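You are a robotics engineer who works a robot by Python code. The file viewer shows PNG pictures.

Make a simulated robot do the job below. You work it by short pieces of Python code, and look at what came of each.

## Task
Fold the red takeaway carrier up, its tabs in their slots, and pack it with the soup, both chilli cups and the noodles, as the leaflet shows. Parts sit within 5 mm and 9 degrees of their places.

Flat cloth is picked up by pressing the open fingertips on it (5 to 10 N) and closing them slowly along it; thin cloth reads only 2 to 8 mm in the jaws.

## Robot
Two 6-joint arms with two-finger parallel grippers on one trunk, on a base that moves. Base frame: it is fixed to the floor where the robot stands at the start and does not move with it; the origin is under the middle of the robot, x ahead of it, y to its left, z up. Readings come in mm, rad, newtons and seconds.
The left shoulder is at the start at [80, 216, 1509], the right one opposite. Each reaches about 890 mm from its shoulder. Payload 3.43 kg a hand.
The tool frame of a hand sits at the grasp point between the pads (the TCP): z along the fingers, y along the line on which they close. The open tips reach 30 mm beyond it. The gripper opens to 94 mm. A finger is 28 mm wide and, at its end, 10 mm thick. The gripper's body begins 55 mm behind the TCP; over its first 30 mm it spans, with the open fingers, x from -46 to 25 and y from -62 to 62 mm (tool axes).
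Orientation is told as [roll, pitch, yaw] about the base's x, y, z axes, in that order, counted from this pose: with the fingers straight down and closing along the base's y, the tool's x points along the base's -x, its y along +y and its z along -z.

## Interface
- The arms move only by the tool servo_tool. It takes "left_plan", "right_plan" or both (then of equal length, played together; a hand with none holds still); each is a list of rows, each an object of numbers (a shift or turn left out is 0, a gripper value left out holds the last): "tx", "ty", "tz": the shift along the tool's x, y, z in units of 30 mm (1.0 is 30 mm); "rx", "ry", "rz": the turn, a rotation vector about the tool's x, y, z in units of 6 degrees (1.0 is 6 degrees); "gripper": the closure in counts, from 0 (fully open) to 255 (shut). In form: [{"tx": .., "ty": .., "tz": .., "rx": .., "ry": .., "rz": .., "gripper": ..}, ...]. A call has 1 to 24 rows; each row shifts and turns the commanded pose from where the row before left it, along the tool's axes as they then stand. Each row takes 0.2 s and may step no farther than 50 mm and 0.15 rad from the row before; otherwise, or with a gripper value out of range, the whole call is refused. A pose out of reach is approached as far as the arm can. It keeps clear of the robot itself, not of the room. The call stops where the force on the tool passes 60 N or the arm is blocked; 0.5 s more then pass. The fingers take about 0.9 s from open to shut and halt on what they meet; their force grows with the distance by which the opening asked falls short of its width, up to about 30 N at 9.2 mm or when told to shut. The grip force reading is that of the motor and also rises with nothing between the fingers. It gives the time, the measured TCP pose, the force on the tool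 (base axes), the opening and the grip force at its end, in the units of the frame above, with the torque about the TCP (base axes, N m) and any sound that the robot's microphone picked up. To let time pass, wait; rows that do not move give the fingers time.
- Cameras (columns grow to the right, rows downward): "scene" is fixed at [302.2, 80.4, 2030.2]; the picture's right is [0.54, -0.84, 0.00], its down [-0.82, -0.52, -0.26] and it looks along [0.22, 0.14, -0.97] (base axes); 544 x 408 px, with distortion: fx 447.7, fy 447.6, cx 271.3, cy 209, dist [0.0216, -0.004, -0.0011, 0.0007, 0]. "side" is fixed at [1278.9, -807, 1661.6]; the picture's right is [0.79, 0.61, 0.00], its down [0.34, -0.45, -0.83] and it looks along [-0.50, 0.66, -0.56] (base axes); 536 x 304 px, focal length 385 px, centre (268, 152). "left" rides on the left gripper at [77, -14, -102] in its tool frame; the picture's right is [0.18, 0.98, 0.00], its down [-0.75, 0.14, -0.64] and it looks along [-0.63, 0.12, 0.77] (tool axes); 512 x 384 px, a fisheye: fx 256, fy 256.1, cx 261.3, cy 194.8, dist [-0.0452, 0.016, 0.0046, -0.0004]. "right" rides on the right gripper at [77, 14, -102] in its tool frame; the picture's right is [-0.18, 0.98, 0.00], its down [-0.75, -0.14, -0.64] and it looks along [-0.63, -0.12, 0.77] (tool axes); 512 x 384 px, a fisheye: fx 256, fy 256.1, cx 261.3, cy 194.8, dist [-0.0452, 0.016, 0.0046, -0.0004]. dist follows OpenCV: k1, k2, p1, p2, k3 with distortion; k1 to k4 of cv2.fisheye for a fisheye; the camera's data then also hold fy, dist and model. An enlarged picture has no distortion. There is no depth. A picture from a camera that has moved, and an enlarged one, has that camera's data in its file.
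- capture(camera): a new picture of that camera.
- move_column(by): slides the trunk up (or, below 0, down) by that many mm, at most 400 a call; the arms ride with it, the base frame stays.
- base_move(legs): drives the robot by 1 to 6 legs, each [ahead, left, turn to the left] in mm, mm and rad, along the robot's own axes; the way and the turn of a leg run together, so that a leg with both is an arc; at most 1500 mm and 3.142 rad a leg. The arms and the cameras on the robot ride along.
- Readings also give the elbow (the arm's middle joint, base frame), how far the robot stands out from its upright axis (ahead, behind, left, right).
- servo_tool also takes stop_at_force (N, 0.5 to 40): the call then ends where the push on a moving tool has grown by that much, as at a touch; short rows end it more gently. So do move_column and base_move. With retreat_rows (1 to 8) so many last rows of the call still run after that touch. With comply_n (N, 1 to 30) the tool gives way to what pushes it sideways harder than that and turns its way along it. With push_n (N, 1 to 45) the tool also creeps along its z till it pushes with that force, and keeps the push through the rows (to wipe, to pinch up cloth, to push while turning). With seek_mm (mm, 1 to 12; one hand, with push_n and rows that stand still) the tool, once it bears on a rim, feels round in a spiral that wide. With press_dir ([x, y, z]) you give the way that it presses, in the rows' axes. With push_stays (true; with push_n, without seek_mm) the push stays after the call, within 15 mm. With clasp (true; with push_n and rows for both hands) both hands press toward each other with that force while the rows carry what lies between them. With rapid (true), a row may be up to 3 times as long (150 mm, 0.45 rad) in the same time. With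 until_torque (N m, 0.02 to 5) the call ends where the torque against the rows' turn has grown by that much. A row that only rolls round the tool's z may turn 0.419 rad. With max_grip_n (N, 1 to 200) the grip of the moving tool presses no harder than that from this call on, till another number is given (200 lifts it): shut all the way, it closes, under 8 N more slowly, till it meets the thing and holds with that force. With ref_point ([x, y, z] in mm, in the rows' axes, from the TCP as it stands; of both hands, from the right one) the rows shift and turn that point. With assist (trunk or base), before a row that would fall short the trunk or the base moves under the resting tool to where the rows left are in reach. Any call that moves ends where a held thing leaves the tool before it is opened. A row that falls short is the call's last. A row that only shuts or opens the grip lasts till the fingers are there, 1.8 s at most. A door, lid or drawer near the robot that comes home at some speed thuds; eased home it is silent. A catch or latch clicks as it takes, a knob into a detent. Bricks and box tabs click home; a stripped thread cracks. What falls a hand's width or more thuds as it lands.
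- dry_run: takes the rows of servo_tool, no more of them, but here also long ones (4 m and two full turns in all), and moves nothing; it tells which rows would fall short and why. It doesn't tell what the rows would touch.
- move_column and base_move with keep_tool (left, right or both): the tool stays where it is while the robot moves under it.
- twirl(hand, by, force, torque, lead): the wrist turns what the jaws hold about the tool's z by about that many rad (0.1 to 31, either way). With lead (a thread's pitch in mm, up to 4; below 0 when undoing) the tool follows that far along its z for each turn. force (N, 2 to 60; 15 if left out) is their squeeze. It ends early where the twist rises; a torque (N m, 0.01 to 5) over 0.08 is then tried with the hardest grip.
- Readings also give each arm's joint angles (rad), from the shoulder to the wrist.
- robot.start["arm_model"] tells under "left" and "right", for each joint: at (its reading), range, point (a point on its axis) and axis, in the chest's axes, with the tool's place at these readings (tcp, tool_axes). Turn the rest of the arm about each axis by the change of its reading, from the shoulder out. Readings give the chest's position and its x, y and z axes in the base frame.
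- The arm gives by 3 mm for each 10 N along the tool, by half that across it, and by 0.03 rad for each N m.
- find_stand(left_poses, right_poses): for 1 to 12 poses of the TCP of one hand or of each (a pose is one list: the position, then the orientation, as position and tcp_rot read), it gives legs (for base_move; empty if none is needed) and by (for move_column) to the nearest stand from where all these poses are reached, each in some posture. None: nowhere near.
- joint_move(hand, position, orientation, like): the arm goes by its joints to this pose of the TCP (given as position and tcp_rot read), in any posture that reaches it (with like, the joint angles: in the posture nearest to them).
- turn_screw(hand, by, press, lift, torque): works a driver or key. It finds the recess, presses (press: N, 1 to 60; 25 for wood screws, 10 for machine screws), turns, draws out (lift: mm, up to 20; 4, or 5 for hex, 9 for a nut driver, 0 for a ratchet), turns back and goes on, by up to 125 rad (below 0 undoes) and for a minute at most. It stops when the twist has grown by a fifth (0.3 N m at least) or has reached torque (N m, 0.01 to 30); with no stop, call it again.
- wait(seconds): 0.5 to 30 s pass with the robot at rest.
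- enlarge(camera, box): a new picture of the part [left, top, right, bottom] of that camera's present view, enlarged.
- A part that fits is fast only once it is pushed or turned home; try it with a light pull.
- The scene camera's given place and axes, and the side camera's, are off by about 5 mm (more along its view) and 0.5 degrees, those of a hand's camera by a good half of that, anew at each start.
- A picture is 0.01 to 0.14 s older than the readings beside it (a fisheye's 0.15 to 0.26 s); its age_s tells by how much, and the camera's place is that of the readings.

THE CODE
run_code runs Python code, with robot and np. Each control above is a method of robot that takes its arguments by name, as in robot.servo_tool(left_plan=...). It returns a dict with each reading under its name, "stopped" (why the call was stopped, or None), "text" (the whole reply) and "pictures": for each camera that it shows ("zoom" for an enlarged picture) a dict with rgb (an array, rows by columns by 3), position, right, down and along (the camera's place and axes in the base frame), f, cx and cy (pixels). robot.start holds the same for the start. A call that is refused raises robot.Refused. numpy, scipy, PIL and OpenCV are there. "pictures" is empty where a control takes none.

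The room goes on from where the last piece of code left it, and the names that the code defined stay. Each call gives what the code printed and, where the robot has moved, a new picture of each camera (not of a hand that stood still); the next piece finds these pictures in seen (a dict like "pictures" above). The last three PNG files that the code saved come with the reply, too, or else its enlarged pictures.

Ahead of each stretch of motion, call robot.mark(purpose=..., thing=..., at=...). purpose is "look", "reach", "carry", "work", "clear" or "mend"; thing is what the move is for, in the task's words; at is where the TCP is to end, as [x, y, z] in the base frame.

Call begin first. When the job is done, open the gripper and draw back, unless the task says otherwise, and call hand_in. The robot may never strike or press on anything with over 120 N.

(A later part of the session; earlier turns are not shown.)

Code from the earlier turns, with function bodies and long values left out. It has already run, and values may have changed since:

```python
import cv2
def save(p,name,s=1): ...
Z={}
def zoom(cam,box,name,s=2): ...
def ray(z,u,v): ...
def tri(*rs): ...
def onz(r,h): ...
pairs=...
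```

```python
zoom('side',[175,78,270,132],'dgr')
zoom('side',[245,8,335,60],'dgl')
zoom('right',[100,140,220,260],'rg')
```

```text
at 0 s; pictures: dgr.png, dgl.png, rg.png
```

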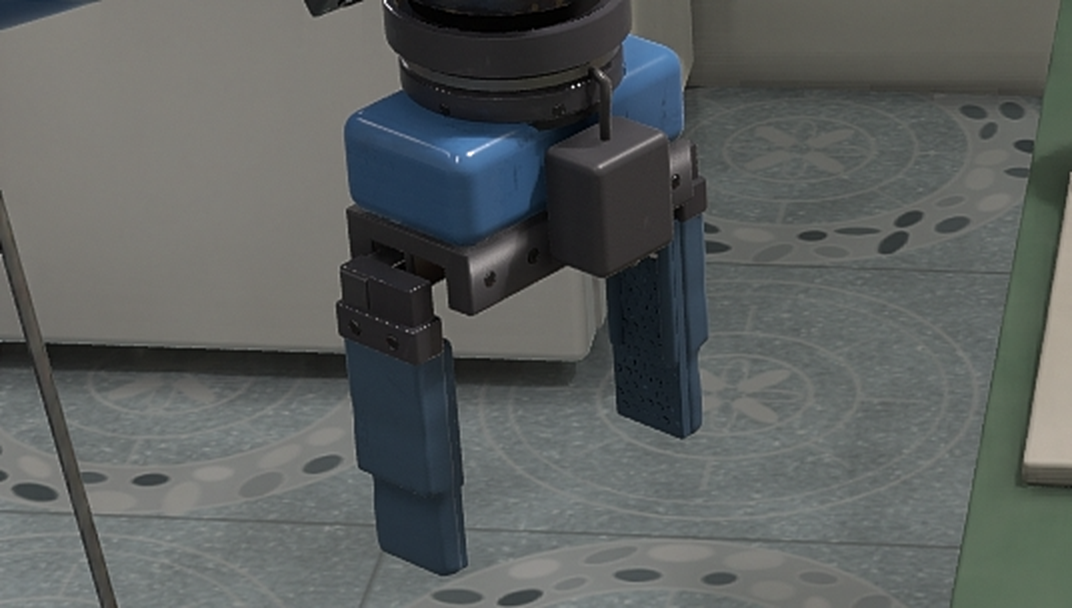

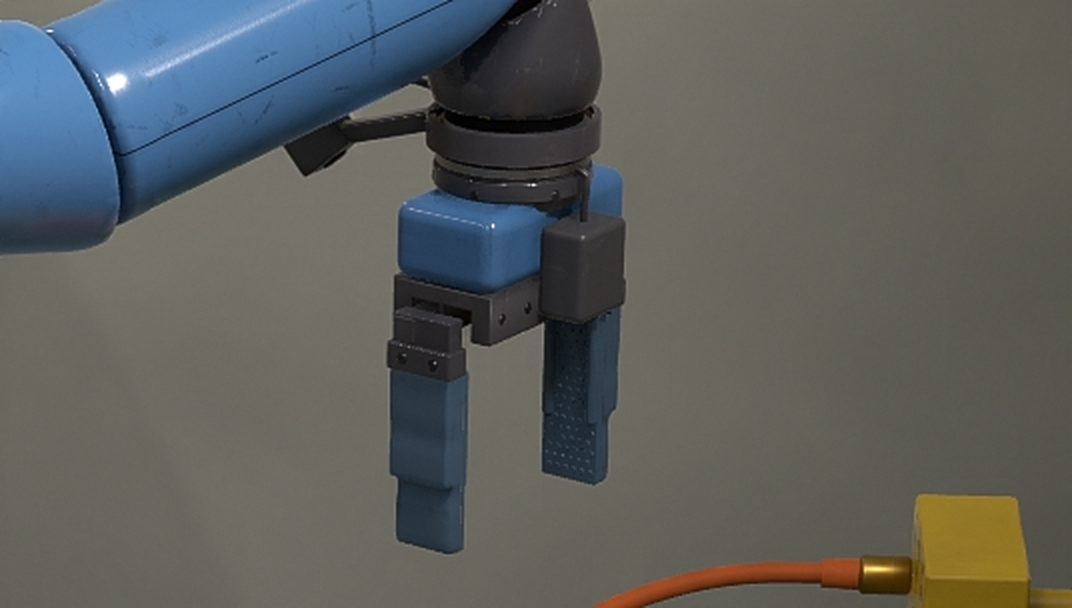

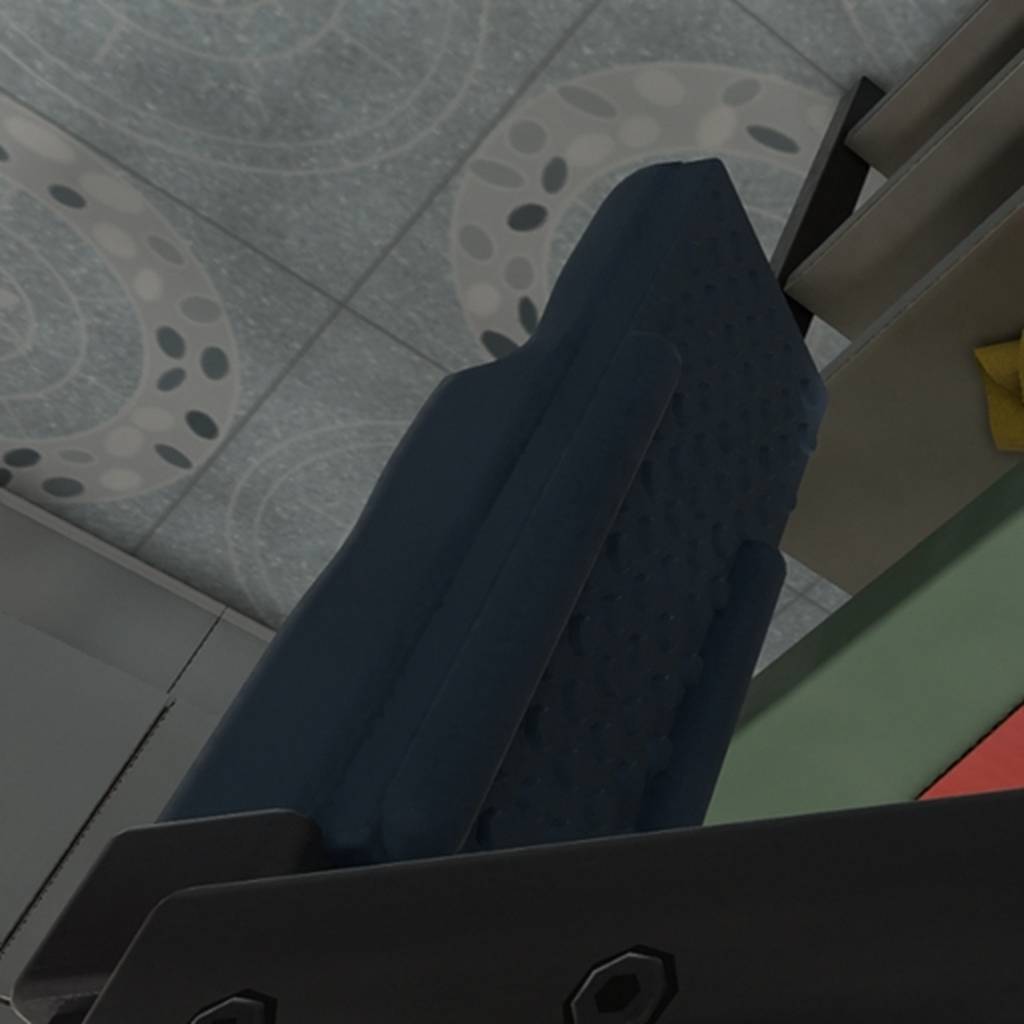

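```python
from scipy.optimize import least_squares
from scipy.spatial.transform import Rotation as Rot
R0=np.diag([-1.,1,-1])
def rpy2R(rpy): return Rot.from_euler('xyz',rpy).as_matrix()@R0
def R2rpy(R): return Rot.from_matrix(R@R0.T).as_euler('xyz')
for k,z in Z.items():
    z['cam']={'s':'scene','a':'scene','b':'scene','c':'scene','d':'side','r':'right','l':'left'}[k[0]]
CAL={c:np.zeros(6) for c in ['scene','side','left','right']}
def cray(z,u,v,cal=None):
    if isinstance(z,str): z=Z[z]
    cal=cal or CAL
    o,d=ray(z,u,v); c=cal[z['cam']]
    A=np.array([z['right'],z['down'],z['along']]).T
    if z['cam'] in('left','right'):
        A=z.get('Rt',rpy2R(robot.start[z['cam']+'_tcp_rot']))
    else: A=np.eye(3)
    return o+A@c[:3], Rot.from_rotvec(A@c[3:]).apply(d)
obs={k:list(v) for k,v in pairs.items()}
obs['Lnear']+=[('r1',562,267),('l1',410,252)]
obs['Lfar']+=[('r1',765,606),('l1',713,431)]
obs['slotLn']+=[('r2',619,533),('l1',239,500)]
obs['slotLf']+=[('r2',790.5,654.5),('l1',393.5,567.5)]
obs['slotRn']+=[('r2',300,801),('l1',148,574)]
obs['slotRf']+=[('l1',298,632.5)]
obs['Rfar']+=[('l1',192,759)]
obs['soup']=[('sf',174.5,505.5),('df',374,98)]
obs['ch1']=[('sf',231,190),('df',627,147),('lf',863,785)]
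obs['ch2']=[('sf',891,319),('df',512,378),('l1',939,449)]
obs['bNR']=[('sf',1008,708),('df',208,536),('l1',690,152)]
obs['bNL']=[('sf',84,709),('df',262,198),('lf',790,334)]
obs['bFR']=[('sf',1026,123),('df',724,553)]
known=[(('dgr',650.5,425.5),[460.4,58.6,1002.3]),(('dgl',569.5,478),[242.4,750.1,1001.8])]
names=list(obs); cams=list(CAL)
flat=list(pairs)
def res(x):
    cal={c:x[6*i:6*i+6] for i,c in enumerate(cams)}
    P=x[25:].reshape(-1,3); out=[]
    for c in cams:
        s=1 if c in('scene','side') else .55
        out+=list(cal[c][:3]/(4*s))+list(cal[c][3:]/(0.006*s))
    for n,p in zip(names,P):
        for ob in obs[n]:
            o,d=cray(*ob,cal=cal); out+=list(np.cross(p-o,d)/(0.4 if n in flat else 0.8))
        if n in flat: out.append((p[2]-x[24])/0.4)
    for ob,p in known:
        o,d=cray(*ob,cal=cal); out+=list(np.cross(p-o,d)/0.8)
    return np.array(out)
x0=np.r_[np.zeros(24),836,np.concatenate([tri(*[ray(*o) for o in obs[n]])[0] for n in names])]
s=least_squares(res,x0,x_scale=np.r_[np.tile([1,1,1,.001,.001,.001],4),np.ones(len(x0)-24)])
print(s.cost, s.x[24]); cov=np.linalg.inv(s.jac.T@s.jac); print('sd',np.sqrt(np.diag(cov))[24:31])
for i,c in enumerate(cams): CAL[c]=s.x[6*i:6*i+6]; print(c,CAL[c][:3],np.degrees(CAL[c][3:]))
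PT=dict(zip(names,s.x[25:].reshape(-1,3)))
H=s.x[24]
C=np.mean([PT[k] for k in ['slotLn','slotLf','slotRn','slotRf']],0)
U=PT['Rn2']+PT['Rf2']-PT['Ln2']-PT['Lf2'];U[2]=0;U/=np.linalg.norm(U);V=np.cross([0,0,1],U)
print(C,U,V,np.degrees(np.arctan2(V[1],V[0])))
def loc(p): return np.array([(p-C)@U,(p-C)@V,p[2]-H])
for n in names: print(n,PT[n],loc(PT[n]))
for n,ob in dict(c3f=('s1',200,215),c3n=('s1',252,714),c1f=('s1',757,154),c1n=('s1',820,660),tab1=('s1',47,310),tab2=('s1',56,400),tab3=('s1',73,562),tab4=('s1',83,655),hl=('s1',272,455),hr=('s1',587,425),ht=('s1',412,287),hb=('s1',447,596),
  sl1=('s2',227,250),sl2=('s2',247,247),sl3=('s2',246,365),sl4=('s2',266,363),
  Rc1f=('s3',211,183),Rc1n=('s3',308,683),Rc3f=('s3',760,130),Rc3n=('s3',868,619),Rt1=('s3',932,185),Rt4=('s3',1012,528),h1l=('s3',492,275),h1r=('s3',684,270),h1t=('s3',570,181),h1b=('s3',607,366),h2t=('s3',622,420),h2b=('s3',660,609),
  e1=('s1',0,750),e2=('s1',850,748),e3=('c',1080,548),e4=('sf',20,780),leafR=('c',358,147),leafL=('c',0,108)).items():
    p=onz(cray(*ob),H); print(n,p,loc(p))
```

```text
21.747284322334487 821.6128289383454
sd [1.06 1.06 1.2  1.05 1.03 1.26 1.05]
scene [-4.41 -1.    2.29] [-0.28  0.71  0.39]
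side [-1.47  0.7  -2.78] [-0.23 -0.09 -0.06]
left [ 2.82 -3.27 -3.16] [0.12 0.   0.  ]
right [ 1.96  1.5  -1.95] [-0.05 -0.05 -0.16]
[699.61  -2.52 821.78] [ 0.63 -0.78  0.  ] [ 0.78  0.63 -0.  ] 38.979072104089035
Lnear [455.67 210.72 821.48] [-319.21  -55.51   -0.14]
Lfar [542.32 281.13 821.6 ] [-319.45   56.15   -0.02]
Ln2 [532.42 108.78 821.52] [-191.69  -59.96   -0.09]
Lf2 [625.64 184.22 821.58] [-191.7    59.96   -0.04]
slotLn [637.76  26.36 821.77] [-61.36 -29.92   0.15]
slotLf [684.26  64.13 821.83] [-61.46  29.99   0.21]
slotRn [714.79 -69.1  821.75] [ 61.31 -30.08   0.14]
slotRf [761.64 -31.45 821.8 ] [61.51 30.02  0.18]
Rn2 [ 773.55 -189.33  821.47] [191.73 -60.04  -0.14]
Rf2 [ 866.99 -113.92  821.43] [191.89  60.04  -0.18]
Rnear [ 857.01 -286.16  821.52] [319.51 -56.06  -0.1 ]
Rfar [ 944.12 -215.97  821.63] [319.74  55.8    0.02]
soup [288.29 586.84 901.41] [-716.89   50.97   79.8 ]
ch1 [379.98 643.92 883.33] [-703.58  158.16   61.72]
ch2 [459.93 440.69 883.66] [-495.31   92.47   62.05]
bNR [381.55 350.24 828.11] [-474.3   -25.36    6.49]
bNL [217.93 602.56 828.93] [-773.37    6.16    7.32]
bFR [548.07 459.4  828.18] [-454.41  172.75    6.57]
c3f [566.47 255.96 821.61] [-284.68   59.09    0.  ]
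c3n [474.38 182.59 821.61] [-285.57  -58.65    0.  ]
c1f [649.01 154.85 821.61] [-154.16   59.65    0.  ]
c1n [554.76  80.68 821.61] [-155.79  -60.28    0.  ]
tab1 [528.22 273.4  821.61] [-322.3    40.33    0.  ]
tab2 [511.48 259.97 821.61] [-322.39   18.86    0.  ]
tab3 [481.8  235.93 821.61] [-322.38  -19.33    0.  ]
tab4 [464.99 222.24 821.61] [-322.31  -41.01    0.  ]
hl [527.49 211.17 821.61] [-274.39    0.61    0.  ]
hr [572.63 154.07 821.61] [-201.6    -0.22    0.  ]
ht [578.53 205.36 821.61] [-237.76   36.63    0.  ]
hb [521.37 159.87 821.61] [-238.35  -36.42    0.  ]
sl1 [693.79  74.67 821.61] [-63.67  44.03   0.  ]
sl2 [696.93  71.13 821.61] [-58.94  44.24   0.  ]
sl3 [672.38  57.07 821.61] [-63.46  16.31   0.  ]
sl4 [675.29  53.43 821.61] [-58.79  16.28   0.  ]
Rc1f [844.03 -85.82 821.61] [155.6   59.86   0.  ]
Rc1n [ 750.32 -160.47  821.61] [154.69 -59.94   0.  ]
Rc3f [ 925.03 -187.76  821.61] [285.8   58.71   0.  ]
Rc3n [ 832.91 -261.17  821.61] [284.92 -59.08   0.  ]
Rt1 [ 934.63 -227.55  821.61] [322.77  41.14   0.  ]
Rt4 [ 870.12 -279.44  821.61] [322.53 -41.65   0.  ]
h1l [ 859.55 -151.26  821.61] [216.23  30.77   0.  ]
h1r [ 884.77 -188.23  821.61] [260.84  27.12   0.  ]
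h1t [ 889.81 -156.07  821.61] [239.01  51.26   0.  ]
h1b [ 854.36 -183.7   821.61] [238.19   6.32   0.  ]
h2t [ 844.66 -192.49  821.61] [238.92  -6.75   0.  ]
h2b [ 809.28 -220.12  821.61] [238.15 -51.63   0.  ]
e1 [436.53 226.14 821.61] [-343.24  -60.68    0.  ]
e2 [541.15  64.5  821.61] [-151.78  -81.03    0.  ]
e3 [ 803.23 -338.13  821.61] [ 326.07 -130.57    0.  ]
e4 [187.84 608.23 821.61] [-796.7   -13.66    0.  ]
leafR [788.23 186.87 821.61] [-91.48 188.02  -0.  ]
leafL [681.7  404.34 821.61] [-327.55  242.      0.  ]
at 0 s; pictures: none, as the robot has not moved
```

```python
sd=dict(robot.start['pictures']['side']); sd['cam']='side'
for n,px in dict(gas=(50,185),tableleg=(77,163),fridge1=(168,108),fridge2=(230,108)).items(): print(n,onz(cray(sd,*px),0))
AM=robot.start['arm_model']
IDX=[0,1,3,4,5,6]
def fk(hand,q,pts=False):
    m=AM[hand]; R=np.eye(3); t=np.zeros(3); P=[]
    for i in range(7):
        p=np.array(m['point'][i]); P.append(R@p+t)
        a=np.array(m['axis'][i])
        if np.linalg.norm(a)<.5: continue
        Ri=Rot.from_rotvec(a/np.linalg.norm(a)*(q[i]-m['at'][i])).as_matrix()
        t=t+R@(p-Ri@p); R=R@Ri
    out=(R@np.array(m['tcp'])+t, R@np.array(m['tool_axes']).T)
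    return out+(P,) if pts else out
def ik(hand,p,R,q0):
    q=np.array(q0,float)
    for it in range(60):
        pp,RR=fk(hand,q); e=np.r_[(p-pp)/300,Rot.from_matrix(R@RR.T).as_rotvec()]
        if np.linalg.norm(e)<1e-4: break
        J=np.zeros((6,6))
        for k,i in enumerate(IDX):
            d=q.copy(); d[i]+=1e-4; p2,R2=fk(hand,d); J[:,k]=np.r_[(p2-pp)/300,Rot.from_matrix(R2@RR.T).as_rotvec()]/1e-4
        dq=np.linalg.solve(J.T@J+1e-5*np.eye(6),J.T@e); dq*=min(1,.4/np.abs(dq).max()); q[IDX]+=dq
    rg=np.array(AM[hand]['range']); mg=np.minimum(q-rg[:,0],rg[:,1]-q)[IDX]
    return q,np.linalg.norm(e),mg
# counter edge from scene + side
for ob in [('d1',351,2),('d1',242,604),('d2',240,2),('d2',133,604),('d3',121,2),('d3',10,604),('l1',800,2),('l1',2,457),('lf',1022,120)]:
    p=onz(cray(*ob),H-4); print(ob,p,loc(p))
for ob in [('s1',0,750),('s1',850,748),('s1',0,766),('s1',850,764),('c',1080,548),('sf',20,780)]:
    p=onz(cray(*ob),H-3); print(ob,p,loc(p))
z=zoom('side',[0,0,536,304],'dall'); z['cam']='side'
z=zoom('scene',[400,215,544,320],'sedge'); z['cam']='scene'
```

```text
gas [-1129.55   -94.06     0.  ]
tableleg [-1220.13   155.56     0.  ]
fridge1 [-1354.39  1128.56     0.  ]
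fridge2 [-902.11 1472.33    0.  ]
('d1', 351, 2) [413.18 263.17 817.61] [-386.71  -55.54   -4.  ]
('d1', 242, 604) [599.16 -22.84 817.61] [-47.39 -90.88  -4.  ]
('d2', 240, 2) [555.96  43.76 817.61] [-126.34  -82.57   -4.  ]
('d2', 133, 604) [ 710.07 -192.25  817.61] [ 154.07 -111.22   -4.  ]
('d3', 121, 2) [ 695.19 -170.68  817.61] [ 127.94 -109.22   -4.  ]
('d3', 10, 604) [ 808.47 -345.78  817.61] [ 335.32 -131.3    -4.  ]
('l1', 800, 2) [322.8  402.48 817.61] [-551.86  -38.17   -4.  ]
('l1', 2, 457) [629.78 -70.32 817.61] [  8.78 -96.94  -4.  ]
('lf', 1022, 120) [146.54 675.89 817.61] [-875.28   -3.21   -4.  ]
('s1', 0, 750) [436.88 226.51 818.61] [-343.31  -60.18   -3.  ]
('s1', 850, 748) [541.75  64.47 818.61] [-151.37  -80.58   -3.  ]
('s1', 0, 766) [433.81 224.49 818.61] [-343.67  -63.83   -3.  ]
('s1', 850, 764) [538.61  62.57 818.61] [-151.87  -84.21   -3.  ]
('c', 1080, 548) [ 804.48 -339.16  818.61] [ 327.67 -130.24   -3.  ]
('sf', 20, 780) [187.57 609.54 818.61] [-797.89  -13.04   -3.  ]
at 0 s; pictures: dall.png, sedge.png
```

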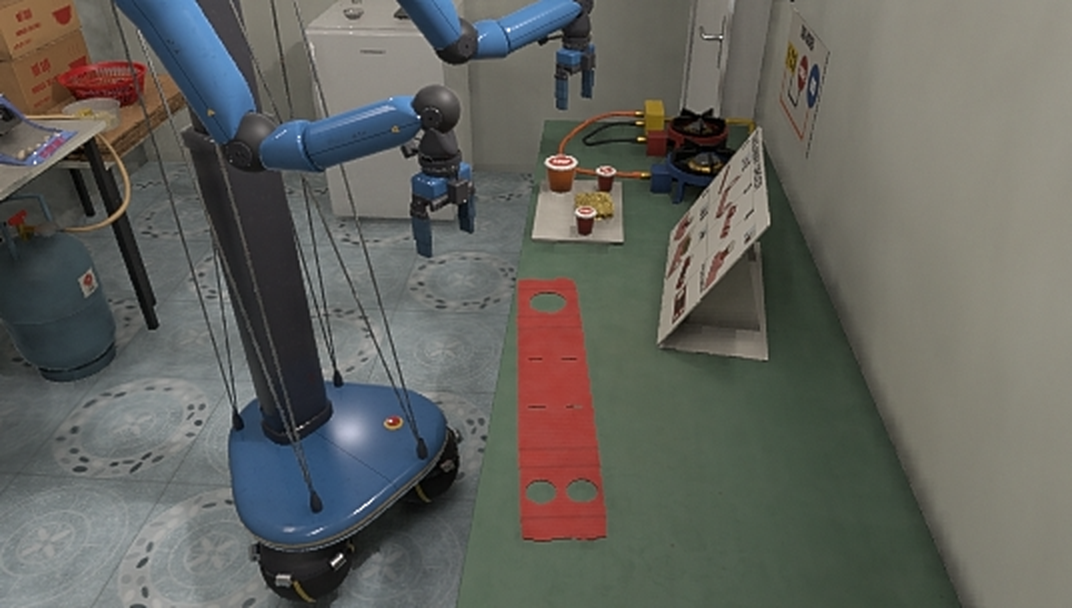

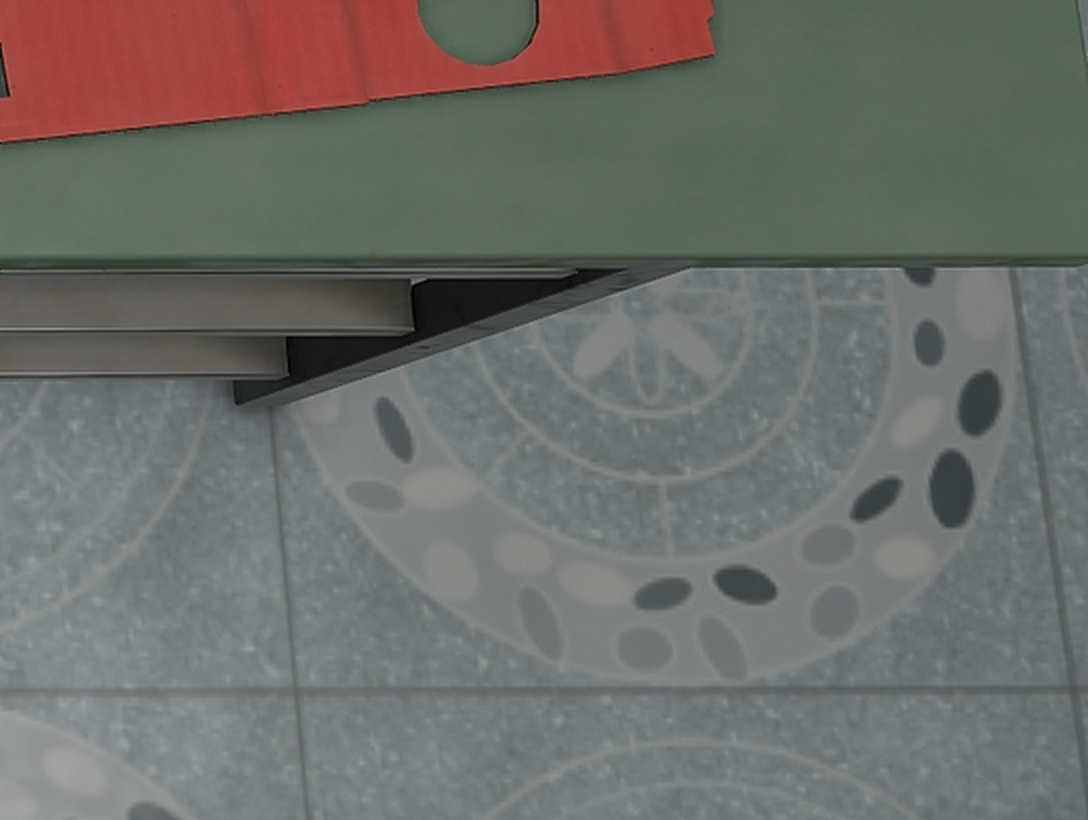

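```python
HEAD=np.radians(33.0)
KR=Rot.from_euler('z',HEAD).as_matrix()   # counter frame -> base frame
def K(p): return KR.T@np.array(p,float)
def B(p): return KR@np.array(p,float)
for n in PT: print(n,K(PT[n]))
print(K(C))
L0,L1,L2,L3=155.,36.5,93.7,37.3
GO=18.5
def chain(th):
    a=np.radians(np.cumsum(th)); p=[np.array([L0,0.])]
    for L,t in zip((L1,L2,L3),a): p.append(p[-1]+L*np.array([np.cos(t),np.sin(t)]))
    return p,a
def legpose(side,th,c,X=452.5,go=GO):
    # side +1 left, -1 right; in counter frame; c = carrier centre on mid plane
    p,a=chain(th); e=np.array([np.cos(a[2]),np.sin(a[2])]); g=p[2]+go*e
    x=-np.array([0,side*e[0],e[1]]); z=np.array([1.,0,0])
    return np.array([X,c[1]+side*g[0],c[2]+g[1]]), np.array([x,np.cross(z,x),z]).T
cK=np.array([515,-383,820.1])
path=[np.array([95,20,20])*t for t in np.linspace(0,1,8)]+[np.array([95,20,20])*(1-t)+90*t for t in np.linspace(0,1,8)[1:]]
for D in (580,650,720,790):
  for hz in (1350,1280,1200,1100):
    ch=np.array([490-D,-383,hz]); q=np.array([0.2,0,0,1.2,0,0.5,0]); Q=[];E=0
    p,R=legpose(1,path[4],cK); q,e,m=ik('left',p-ch,R,q)
    for th in path[4::-1]: p,R=legpose(1,th,cK); q,e,m=ik('left',p-ch,R,q)
    for th in path:
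        p,R=legpose(1,th,cK); q,e,m=ik('left',p-ch,R,q); Q.append(q[IDX]);E=max(E,e)
    Q=np.array(Q); print(D,hz,round(E,3),Q[0],Q[-1],Q.min(0),Q.max(0))
```

```text
Lnear [496.92 -71.45 821.48]
Lfar [607.94 -59.59 821.6 ]
Ln2 [ 505.78 -198.75  821.52]
Lf2 [ 625.04 -186.25  821.58]
slotLn [ 549.22 -325.24  821.77]
slotLf [ 608.8  -318.89  821.83]
slotRn [ 561.84 -447.25  821.75]
slotRf [ 621.64 -441.2   821.8 ]
Rn2 [ 545.63 -580.09  821.47]
Rf2 [ 665.07 -567.74  821.43]
Rnear [ 562.9  -706.76  821.52]
Rfar [ 674.18 -695.34  821.63]
soup [561.39 335.15 901.41]
ch1 [669.39 333.08 883.33]
ch2 [625.74 119.1  883.66]
bNR [510.75  85.93 828.11]
bNL [510.95 386.66 828.93]
bFR [709.86  86.79 828.18]
[ 585.38 -383.15  821.78]
580 1350 0.0 [ 0.33 -0.1   1.25  2.45 -0.53 -0.96] [-0.54 -0.05  1.26  1.03  0.64 -4.07] [-0.56 -0.27  1.25  1.03 -0.53 -4.07] [ 0.33 -0.05  1.87  2.45  0.64 -0.96]
580 1280 0.0 [ 0.33 -0.19  1.57  2.08 -0.38 -0.54] [-0.54 -0.13  1.57 -1.78 -0.55 -1.32] [-0.56 -0.27  1.57 -1.78 -0.56 -1.32] [ 0.33 -0.13  2.08  2.08 -0.21  0.37]
580 1200 0.0 [ 0.33 -0.23  1.86  1.41 -0.33  0.17] [-0.54 -0.15  1.85 -1.37 -0.55 -1.8 ] [-0.56 -0.23  1.85 -1.37 -0.64 -1.8 ] [ 0.33 -0.13  2.29  1.41 -0.33  0.24]
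580 1100 0.0 [ 0.33 -0.2   2.15  0.75 -0.5   0.88] [-0.54 -0.11  2.12 -0.95 -0.68 -2.31] [-0.56 -0.2   2.12 -0.95 -0.94 -2.31] [ 0.33  0.03  2.48  0.75 -0.5   0.88]
650 1350 0.0 [ 0.26  0.09  1.02  2.59 -0.52 -1.08] [-0.44  0.13  1.04 -2.26 -0.59 -0.79] [-0.46 -0.07  1.02 -2.26 -0.59 -1.48] [ 0.26  0.13  1.69  2.59 -0.02  1.02]
650 1280 0.0 [ 0.26 -0.01  1.38  2.19 -0.33 -0.65] [-0.44  0.04  1.38 -1.86 -0.46 -1.25] [-0.46 -0.07  1.38 -1.86 -0.46 -1.25] [ 0.26  0.04  1.9   2.19 -0.2   0.26]
650 1200 0.0 [ 0.26 -0.05  1.68  1.34 -0.27  0.24] [-0.44  0.02  1.67 -1.33 -0.45 -1.84] [-0.46 -0.05  1.67 -1.33 -0.58 -1.84] [ 0.26  0.04  2.1   1.34 -0.27  0.36]
650 1100 0.0 [ 0.26 -0.02  1.97  0.63 -0.46  0.99] [-0.44  0.06  1.94 -0.85 -0.6  -2.39] [-0.46 -0.02  1.94 -0.85 -0.88 -2.39] [ 0.26  0.18  2.27  0.63 -0.46  0.99]
720 1350 0.0 [ 0.22  0.35  0.64 -0.39  0.61  1.9 ] [-0.37  0.38  0.67  0.66  0.63 -3.71] [-0.39  0.12  0.64 -0.81  0.02 -3.71] [0.22 0.38 1.47 1.81 0.63 1.9 ]
720 1280 0.0 [ 0.22  0.2   1.13  2.4  -0.32 -0.85] [-0.37  0.24  1.13 -2.04 -0.42 -1.06] [-0.39  0.12  1.13 -2.04 -0.42 -1.06] [ 0.22  0.24  1.69  2.4  -0.16  0.24]
720 1200 0.0 [ 0.22  0.14  1.46  1.43 -0.22  0.15] [-0.37  0.2   1.45 -1.39 -0.38 -1.77] [-0.39  0.14  1.45 -1.39 -0.52 -1.77] [ 0.22  0.21  1.88  1.43 -0.22  0.39]
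720 1100 0.0 [ 0.22  0.16  1.75  0.59 -0.4   1.02] [-0.37  0.23  1.72 -0.81 -0.52 -2.4 ] [-0.39  0.16  1.72 -0.81 -0.79 -2.4 ] [ 0.22  0.33  2.04  0.59 -0.4   1.02]
790 1350 0.115 [ 0.19  0.55  0.38 -0.26  0.65  1.77] [-0.32  0.5   0.56  0.5   0.57 -3.56] [-0.33  0.34  0.38 -0.42  0.1  -3.56] [0.19 0.59 1.18 1.2  0.65 1.77]
790 1280 0.0 [ 0.19  0.46  0.73  2.67 -0.42 -1.14] [-0.32  0.5   0.73 -2.36 -0.46 -0.72] [-0.33  0.32  0.73 -2.36 -0.46 -1.18] [ 0.19  0.5   1.42  2.67 -0.1   0.33]
790 1200 0.0 [ 0.19  0.36  1.16  1.84 -0.19 -0.27] [-0.32  0.4   1.15 -1.63 -0.32 -1.51] [-0.33  0.33  1.15 -1.63 -0.43 -1.51] [ 0.19  0.4   1.61  1.84 -0.19  0.32]
790 1100 0.0 [ 0.19  0.35  1.48  0.63 -0.32  0.97] [-0.32  0.41  1.45 -0.85 -0.43 -2.34] [-0.33  0.35  1.45 -0.85 -0.69 -2.34] [ 0.19  0.49  1.77  0.63 -0.32  0.97]
at 0 s; pictures: none, as the robot has not moved
```

```python
from scipy.spatial.transform import Slerp
from scipy.ndimage import gaussian_filter1d
ST=dict(robot.start)
def upd(r,show=True):
    ST.update({k:v for k,v in r.items() if k not in('pictures',)})
    if show:
        print('t',r.get('time'),'stopped:',r.get('stopped'))
        for h in('left','right'):
            if h+'_position' in r:
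                print(' ',h,'K',K(r[h+'_position']),'F',K(r[h+'_ft_force']),'T',K(r[h+'_wrist_torque']),'gap',r[h+'_finger_gap'],r[h+'_gripper_force'],'q',np.array(r[h+'_joint angles'])[IDX])
        ex=[l for l in r['text'].split('\n') if not l.startswith(('left_','right_','time','trunk','robot x','stands','chest'))]
        if ex: print('  ',ex)
    return r
def pose(h): return K(ST[h+'_position']), KR.T@rpy2R(ST[h+'_tcp_rot'])
def chest():
    return K(ST['chest position']), KR.T@np.array(ST['chest axes']).T
def Rpitch(deg,yaw=0):  # fingers pointing deg below the level, into the counter
    a=np.radians(deg); z=np.array([np.cos(a),0,-np.sin(a)]); y=np.array([0,1.,0])
    return Rot.from_euler('z',yaw,degrees=True).as_matrix()@np.array([np.cross(y,z),y,z]).T
def dense(way,blend=0,dmm=36,drad=.12):
    P=[way[0][0]];Rs=[way[0][1]]
    for (p0,Ra),(p1,Rb) in zip(way[:-1],way[1:]):
        rv=Rot.from_matrix(Ra.T@Rb).as_rotvec()
        n=max(1,int(np.ceil(20*max(np.linalg.norm(np.array(p1)-p0)/dmm,np.linalg.norm(rv)/drad))))
        for t in np.arange(1,n+1)/n: P.append(np.array(p0)*(1-t)+np.array(p1)*t); Rs.append(Ra@Rot.from_rotvec(rv*t).as_matrix())
    P=np.array(P,float)
    if blend:
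        k=min(len(P)-1,int(4*blend)); E=np.r_[2*P[0]-P[k:0:-1],P,2*P[-1]-P[-2:-k-2:-1]]
        P=gaussian_filter1d(E,blend,axis=0)[k:-k]
    return list(zip(P,Rs))
def cost(path,dmm,drad):
    return np.r_[0,np.cumsum([max(np.linalg.norm(b[0]-a[0])/dmm,Rot.from_matrix(a[1].T@b[1]).magnitude()/drad,1e-9) for a,b in zip(path[:-1],path[1:])])]
def nrows(path,dmm=36,drad=.12): return int(np.ceil(cost(path,dmm,drad)[-1]+1.7))
def sample(path,n,dmm=36,drad=.12):
    c=cost(path,dmm,drad); w=np.ones(n)
    for i,f in enumerate((.4,.8)):
        if i<n: w[i]=min(w[i],f); w[-1-i]=min(w[-1-i],f)
    out=[]
    for s in np.cumsum(w)/w.sum()*c[-1]:
        i=min(max(np.searchsorted(c,s),1),len(c)-1); t=(s-c[i-1])/(c[i]-c[i-1]); a,b=path[i-1],path[i]
        out.append((a[0]*(1-t)+b[0]*t,a[1]@Rot.from_rotvec(t*Rot.from_matrix(a[1].T@b[1]).as_rotvec()).as_matrix()))
    return out
def rows(start,poses,grip=None):
    out=[];p,R=start
    for i,(p1,R1) in enumerate(poses):
        t=R.T@(p1-p)/30; r=np.degrees(Rot.from_matrix(R.T@R1).as_rotvec())/6
        d=dict(zip(('tx','ty','tz','rx','ry','rz'),[float(x) for x in np.r_[t,r]]))
        if grip is not None and i==0: d['gripper']=grip
        out.append(d);p,R=p1,R1
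    return out
def G(mm): return int(round(255*(1-mm/94)))
def check(h,poses,ch=None,q=None,every=1):
    cp,cR=ch or chest(); q=np.array(ST[h+'_joint angles'] if q is None else q); Q=[];M=9;E=0
    for p,R in poses[::every]:
        q,e,m=ik(h,cR.T@(p-cp),cR.T@R,q);Q.append(q[IDX]);M=min(M,m.min());E=max(E,e)
    Q=np.array(Q); print(h,'err',round(E,4),'margin',round(M,2),'end',Q[-1],'min',Q.min(0),'max',Q.max(0),'step',np.abs(np.diff(Q,axis=0)).max() if len(Q)>1 else 0)
    return q
def mark(purpose,thing,pK): robot.mark(purpose=purpose,thing=thing,at=[float(x) for x in B(pK)])
def zoom(cam,box,name,s=2):
    r=robot.enlarge(camera=cam,box=[int(b) for b in box]); z=r['pictures']['zoom']; Z[name]=z; z['s']=s; z['cam']=cam
    if cam in('left','right'): z['Rt']=rpy2R(ST[cam+'_tcp_rot']); z['tcp']=np.array(ST[cam+'_position'])
    save(z,name+'.png',s); return z
chH=(np.array([-170,-383,1510.]),np.eye(3)); chL=(np.array([-170,-383,1140.]),np.eye(3))
l0=(chH[0]+[242,703,-478],Rpitch(90)); r0=(chH[0]+[460,12,-478],Rpitch(90))
l1=(np.array([290,20,1000.]),Rpitch(45)); r1=(np.array([450,-383,1000.]),Rpitch(50))
ql=check('left',sample(dense([l0,l1]),12),chH); qr=check('right',sample(dense([r0,r1]),12),chH)
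for hz in np.linspace(1510,1140,4)[1:]:
    c=(np.array([-170,-383,hz]),np.eye(3)); ql=check('left',[l1],c,ql); qr=check('right',[r1],c,qr)
for pit in (50,60,70): check('right',[(np.array([590,-383,850.]),Rpitch(pit,6)),(np.array([520,-383,850.]),Rpitch(pit))],chL,qr)
check('left',sample(dense([l1,legpose(1,[0,0,0],cK,X=400)]),16),chL,ql)
```

```text
left err 0.0 margin 0.21 end [ 0.67 -0.15  1.84  0.52 -1.08 -0.78] min [ 0.67 -0.15  1.37  0.03 -1.8  -1.23] max [ 1.24  0.43  1.85  0.52 -1.08 -0.78] step 0.12123597844022549
right err 0.0 margin 0.14 end [-0.49  0.3   1.33 -0.36 -1.02  0.58] min [-0.54  0.26  1.33 -0.36 -1.87  0.5 ] max [-0.49  0.3   1.63 -0.01 -1.02  0.58] step 0.09483576144828776
left err 0.0 margin 0.4 end [ 0.67 -0.09  2.17  0.46 -1.43 -0.58] min [ 0.67 -0.09  2.17  0.46 -1.43 -0.58] max [ 0.67 -0.09  2.17  0.46 -1.43 -0.58] step 0
right err 0.0 margin 0.64 end [-0.49  0.35  1.65 -0.31 -1.37  0.45] min [-0.49  0.35  1.65 -0.31 -1.37  0.45] max [-0.49  0.35  1.65 -0.31 -1.37  0.45] step 0
left err 0.0 margin 0.18 end [ 0.67  0.13  2.38  0.47 -1.82 -0.39] min [ 0.67  0.13  2.38  0.47 -1.82 -0.39] max [ 0.67  0.13  2.38  0.47 -1.82 -0.39] step 0
right err 0.0 margin 0.32 end [-0.49  0.5   1.83 -0.31 -1.69  0.35] min [-0.49  0.5   1.83 -0.31 -1.69  0.35] max [-0.49  0.5   1.83 -0.31 -1.69  0.35] step 0
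left err 0.0 margin -0.2 end [ 0.67  0.5   2.46  0.58 -2.21 -0.14] min [ 0.67  0.5   2.46  0.58 -2.21 -0.14] max [ 0.67  0.5   2.46  0.58 -2.21 -0.14] step 0
right err 0.0 margin 0.04 end [-0.49  0.75  1.88 -0.33 -1.97  0.25] min [-0.49  0.75  1.88 -0.33 -1.97  0.25] max [-0.49  0.75  1.88 -0.33 -1.97  0.25] step 0
right err 0.0 margin 0.51 end [-0.42  0.61  1.54 -0.27 -1.5   0.35] min [-0.42  0.61  1.22 -0.27 -1.5   0.23] max [-0.35  0.78  1.54 -0.16 -1.32  0.35] step 0.31469883728741577
right err 0.0 margin 0.36 end [-0.4   0.71  1.43 -0.2  -1.65  0.34] min [-0.4   0.71  1.06 -0.2  -1.65  0.22] max [-0.34  0.89  1.43 -0.12 -1.45  0.34] step 0.36359404370317616
right err 0.0 margin 0.24 end [-0.38  0.81  1.28 -0.13 -1.76  0.33] min [-0.38  0.81  0.83 -0.13 -1.76  0.22] max [-0.33  1.03  1.28 -0.08 -1.52  0.33] step 0.45399957464755303
left err 0.0 margin -0.16 end [ 0.3  -0.15  1.98  0.89 -0.39  0.72] min [ 0.3  -0.15  1.98  0.59 -2.17 -0.11] max [ 0.67  0.47  2.45  0.89 -0.39  0.72] step 0.1446755746065974
at 0 s; pictures: none, as the robot has not moved
```

```python
def legto(pK,head=HEAD):
    x,y,th=ST['robot x, y, heading']; d=Rot.from_euler('z',-th).apply(B([pK[0],pK[1],0])-[x,y,0]); a=head-th
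    if abs(a)>1e-4: d=Rot.from_euler('z',-a/2).apply(d)*(a/2)/np.sin(a/2)
    return [float(d[0]),float(d[1]),float(a)]
mark('reach','red takeaway carrier',[290,-371,1032])
leg=legto([-170,-383]); print(leg)
r=upd(robot.base_move(legs=[leg])); print(r['text']); print(chest())
```

```text
[-54.50982565263953, -423.33792120522355, 0.5769586531581288]
t 3.0 stopped: None
  left K [  76.84  317.35 1029.8 ] F [-0.06  0.28 -0.2 ] T [-0.01 -0.04  0.03] gap 94.2 0.0 q [ 1.25  0.47  1.33  0.   -1.8  -1.25]
  right K [ 289.94 -375.37 1033.  ] F [-0.05 -0.8  -0.5 ] T [0.01 0.02 0.02] gap 93.9 0.1 q [-0.54  0.27  1.64  0.   -1.9   0.54]
time: 3.0
left_position: [-108.4, 308.0, 1029.8]
left_tcp_rot: [-0.003, 0.002, 0.567]
left_ft_force: [-0.2, 0.2, -0.2]
left_wrist_torque: [0.01, -0.04, 0.03]
left_finger_gap: 94.2
left_gripper_force: 0.0
left_joint angles: [1.25, 0.468, 0.0, 1.332, 0.0, -1.798, -1.25]
left_elbow: [-29.3, -3.6, 1201.8]
right_position: [447.6, -156.9, 1033.0]
right_tcp_rot: [-0.002, 0.0, 0.567]
right_ft_force: [0.4, -0.7, -0.5]
right_wrist_torque: [0.0, 0.02, 0.02]
right_finger_gap: 93.9
right_gripper_force: 0.1
right_joint angles: [-0.541, 0.267, 0.0, 1.635, 0.0, -1.902, 0.541]
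right_elbow: [310.6, -438.1, 1168.5]
trunk travel left (down, up): [-840.0, 0.0]
robot x, y, heading: [65.3, -415.9, 0.569]
stands out: [513.0, 351.0, 767.0, 349.0]
chest position: [63.9, -416.0, 1508.3]
chest axes: [[0.8436, 0.537, -0.0006], [-0.537, 0.8436, -0.002], [-0.0006, 0.002, 1.0]]
(array([-172.98, -383.69, 1508.3 ]), array([[ 1.  ,  0.01,  0.  ],
       [-0.01,  1.  ,  0.  ],
       [-0.  , -0.  ,  1.  ]]))
at 3 s; pictures: scene, right, left, side
```

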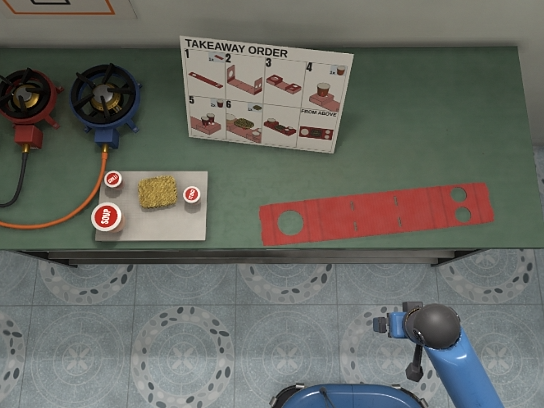

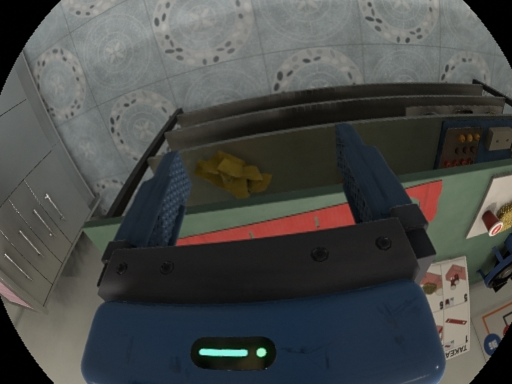

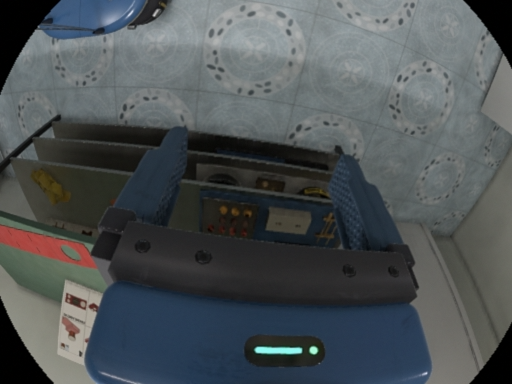

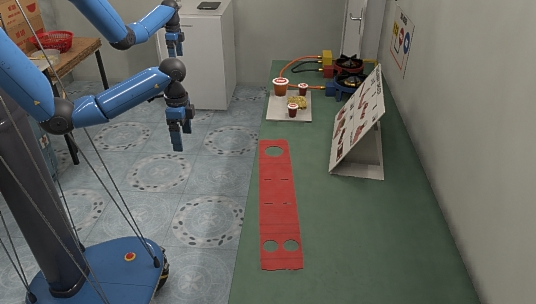

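```python
def plan(blend=8,dmm=36,drad=.12,n=None,**ways):
    paths={h:dense([pose(h)]+w,blend,dmm,drad) for h,w in ways.items()}
    n=n or max(nrows(p,dmm,drad) for p in paths.values())
    return {h:sample(p,n,dmm,drad) for h,p in paths.items()}
def go(pl,grip={},show=True,**kw):
    rw={h:rows(pose(h),p,grip.get(h)) for h,p in pl.items()}
    n=len(next(iter(rw.values()))); k=int(np.ceil(n/24)); m=int(np.ceil(n/k))
    for i in range(0,n,m):
        r=upd(robot.servo_tool(**{h+'_plan':x[i:i+m] for h,x in rw.items()},**kw),show)
        if r['stopped']: break
    for h,p in pl.items():
        if show: print('  miss',h,pose(h)[0]-p[-1][0],np.degrees(Rot.from_matrix(pose(h)[1]@p[-1][1].T).as_rotvec()))
    return r
def dry(pl):
    print(robot.dry_run(**{h+'_plan':rows(pose(h),p if len(p)<=24 else [p[i] for i in np.linspace(0,len(p)-1,24).round().astype(int)]) for h,p in pl.items()})['text'])
pl=plan(left=[(np.array([340,-40,1030.]),Rpitch(38))],right=[(np.array([520,-383,1030.]),Rpitch(52,4))])
for h in pl: check(h,pl[h])
dry(pl)
mark('reach','red takeaway carrier',[520,-383,910])
r=go(pl)
assert not r['stopped']
r=upd(robot.move_column(by=-250,keep_tool='both'))
print(chest())
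```

```text
left err 0.0 margin 0.2 end [ 0.46 -0.16  1.88  0.44 -0.92 -0.57] min [ 0.46 -0.16  1.36  0.03 -1.81 -1.23] max [ 1.24  0.44  1.92  0.47 -0.92 -0.57] step 0.12161999896755726
right err 0.0 margin 0.13 end [-0.41  0.52  1.1  -0.24 -1.    0.4 ] min [-0.54  0.28  1.1  -0.24 -1.88  0.4 ] max [-0.41  0.52  1.62 -0.01 -1.    0.53] step 0.08097836440556905
every row is in reach
t 6.5 stopped: None
  left K [ 340.51  -42.64 1030.6 ] F [-0.35 -0.73  0.2 ] T [0.01 0.   0.  ] gap 94.2 0.0 q [ 0.45 -0.16  1.89  0.44 -0.91 -0.56]
  right K [ 518.53 -383.24 1030.2 ] F [-0.36 -0.36 -1.  ] T [ 0.01 -0.03  0.02] gap 93.9 0.1 q [-0.41  0.52  1.11 -0.24 -1.    0.39]
   ["left joints allow a turn about the tool's z of: [2.443, -3.491]", "right joints allow a turn about the tool's z of: [2.618, -3.316]"]
  miss left [ 0.51 -2.64  0.6 ] [ 0.11 -0.2  -0.03]
  miss right [-1.47 -0.24  0.2 ] [0.22 0.03 0.25]
t 10.7 stopped: None
  left K [ 341.06  -42.16 1031.9 ] F [-0.08 -0.67  0.1 ] T [-0.01  0.03 -0.02] gap 94.2 0.1 q [ 0.45  0.17  2.41  0.35 -1.71 -0.23]
  right K [ 519.58 -382.73 1029.7 ] F [-0.11 -0.17  0.3 ] T [-0.    0.04  0.01] gap 93.9 0.0 q [-0.41  0.72  1.57 -0.2  -1.65  0.25]
(array([-172.98, -385.71, 1259.6 ]), array([[ 1.  ,  0.01,  0.  ],
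       [-0.01,  1.  ,  0.  ],
       [-0.  , -0.  ,  1.  ]]))
at 11 s; pictures: scene, right, left, side
```

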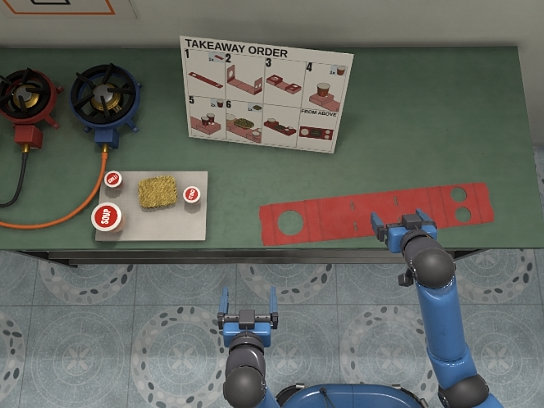

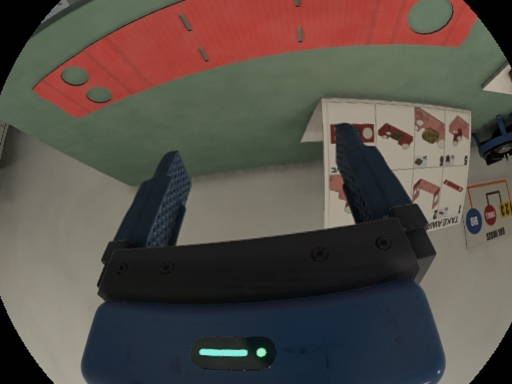

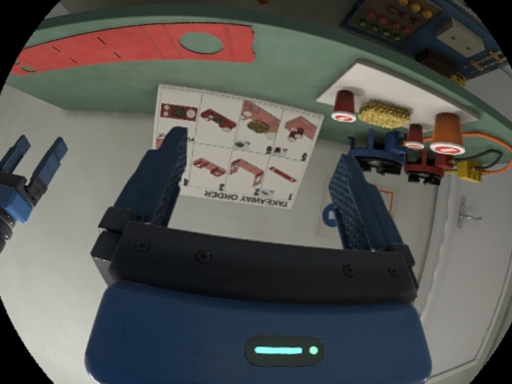

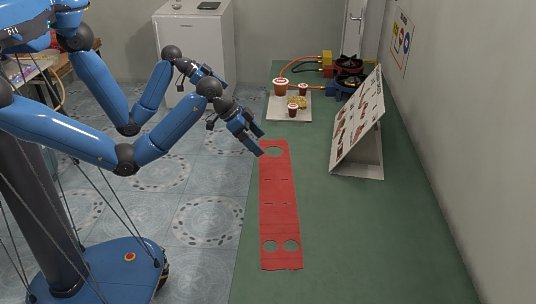

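```python
Rh=Rpitch(55,6); tipoff=np.array([12,0,30.])
ph=np.array([600.3,-381.6,H])-Rh@tipoff
mark('reach','red takeaway carrier',ph)
r=upd(robot.move_column(by=-120))
pl=plan(left=[legpose(1,[0,0,0],cK,X=400)],right=[(ph+[0,0,9],Rh)])
for h in pl: check(h,pl[h])
dry(pl)
r=go(pl,grip={'left':G(30)})
assert not r['stopped']
pl=plan(right=[(ph+[0,0,-6],Rh)],dmm=2.5,blend=0)
r=go(pl,stop_at_force=5)
p,R=pose('right'); print(p+R@tipoff, r['text'])
```

```text
t 12.7 stopped: None
  left K [341.11 -43.74 912.9 ] F [ 0.08 -0.05 -0.3 ] T [-0.    0.01 -0.01] gap 94.2 0.0 q [ 0.45  0.17  2.42  0.35 -1.72 -0.23]
  right K [ 518.65 -384.15  910.6 ] F [-0.19 -0.47 -0.3 ] T [-0.03 -0.01 -0.02] gap 93.9 0.1 q [-0.41  0.72  1.57 -0.2  -1.65  0.25]
left err 0.0 margin 0.16 end [ 0.32 -0.15  1.98  0.9  -0.4   0.71] min [ 0.32 -0.15  1.98  0.36 -1.69 -0.2 ] max [ 0.49  0.16  2.4   0.9  -0.4   0.71] step 0.10307858676499781
right err 0.0001 margin 0.36 end [-0.36  0.88  1.11 -0.14 -1.39  0.23] min [-0.41  0.72  1.11 -0.2  -1.65  0.23] max [-0.36  0.88  1.56 -0.14 -1.39  0.25] step 0.03717424092614685
every row is in reach
t 16.5 stopped: None
  left K [400.   -78.64 818.1 ] F [-0.66 -0.29 -0.1 ] T [-0.    0.01  0.  ] gap 29.8 0.1 q [ 0.33 -0.15  1.98  0.92 -0.4   0.7 ]
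  right K [ 594.27 -382.82  861.  ] F [ 0.71  0.73 -0.6 ] T [-0.01  0.02 -0.04] gap 93.9 0.1 q [-0.36  0.88  1.11 -0.15 -1.4   0.24]
   ["left joints allow a turn about the tool's z of: [3.665, -2.269]", "right joints allow a turn about the tool's z of: [2.793, -3.142]"]
  miss left [-0.    0.66 -2.  ] [-0.34  0.05 -0.04]
  miss right [ 1.31 -0.45 -1.07] [-0.24  0.08 -0.49]
t 18.3 stopped: stopped in row 6 (right hand): the force on the tool changed by as much as was asked; the commanded pose now lies on the row's line, as far along as the tool got
  left K [399.81 -78.76 818.2 ] F [0.78 0.09 0.4 ] T [-0.03 -0.01 -0.01] gap 29.8 0.0 q [ 0.33 -0.15  1.98  0.92 -0.4   0.7 ]
  right K [ 593.51 -381.61  855.8 ] F [-0.06  0.28  2.  ] T [ 0.04 -0.03  0.01] gap 93.9 0.1 q [-0.36  0.86  1.11 -0.14 -1.38  0.23]
   ["right joints allow a turn about the tool's z of: [2.793, -3.142]", "stopped in row 6 (right hand): the force on the tool changed by as much as was asked; the commanded pose now lies on the row's line, as far along as the tool got"]
  miss right [0.55 0.76 8.73] [ 0.02 -0.24  0.02]
[ 600.97 -380.83  824.37] time: 18.3
left_position: [378.2, 151.7, 818.2]
left_tcp_rot: [-1.57, 0.005, 2.146]
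left_ft_force: [0.6, 0.5, 0.4]
left_wrist_torque: [-0.02, -0.03, -0.01]
left_finger_gap: 29.8
left_gripper_force: 0.0
left_joint angles: [0.325, -0.154, 0.0, 1.979, 0.916, -0.403, 0.7]
left_elbow: [3.6, -206.7, 774.5]
right_position: [705.6, 3.2, 855.8]
right_tcp_rot: [0.0, -0.615, 0.681]
right_ft_force: [-0.2, 0.2, 2.0]
right_wrist_torque: [0.05, 0.0, 0.01]
right_finger_gap: 93.9
right_gripper_force: 0.1
right_joint angles: [-0.36, 0.864, 0.0, 1.115, -0.145, -1.379, 0.229]
right_elbow: [426.5, -318.4, 928.8]
right joints allow a turn about the tool's z of: [2.793, -3.142]
trunk travel left (down, up): [-470.0, 370.0]
robot x, y, heading: [65.4, -416.2, 0.569]
stands out: [799.0, 351.0, 383.0, 350.0]
chest position: [65.9, -417.6, 1138.4]
chest axes: [[0.8438, 0.5367, 0.0], [-0.5367, 0.8438, 0.0], [0.0, 0.0, 1.0]]
stopped in row 6 (right hand): the force on the tool changed by as much as was asked; the commanded pose now lies on the row's line, as far along as the tool got
at 18 s; pictures: scene, right, left, side
```

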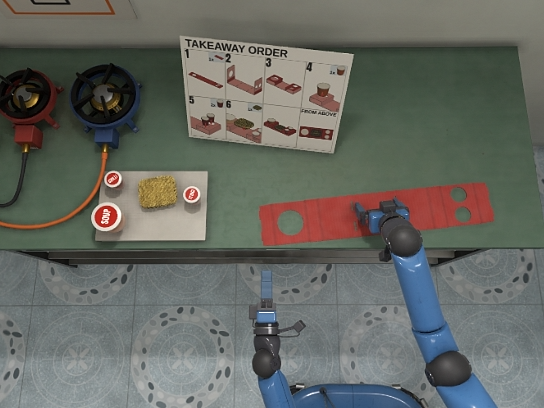

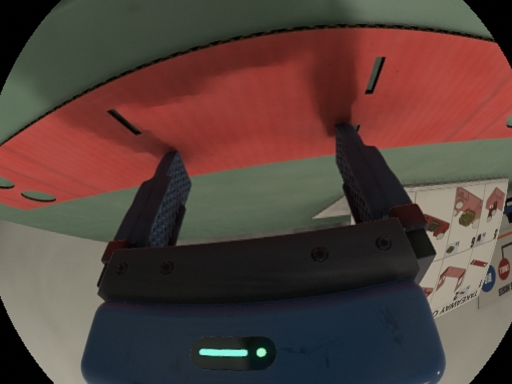

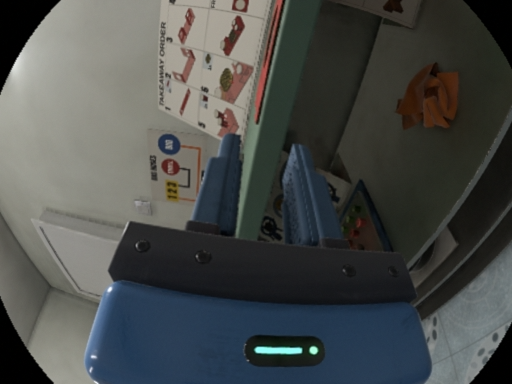

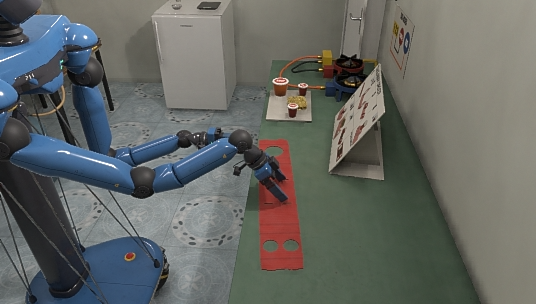

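```python
zoom('right',[80,10,260,190],'rA')
zoom('right',[260,10,420,170],'rB')
zoom('left',[200,0,340,160],'lA')
```

```text
at 18 s; pictures: rA.png, rB.png, lA.png
```

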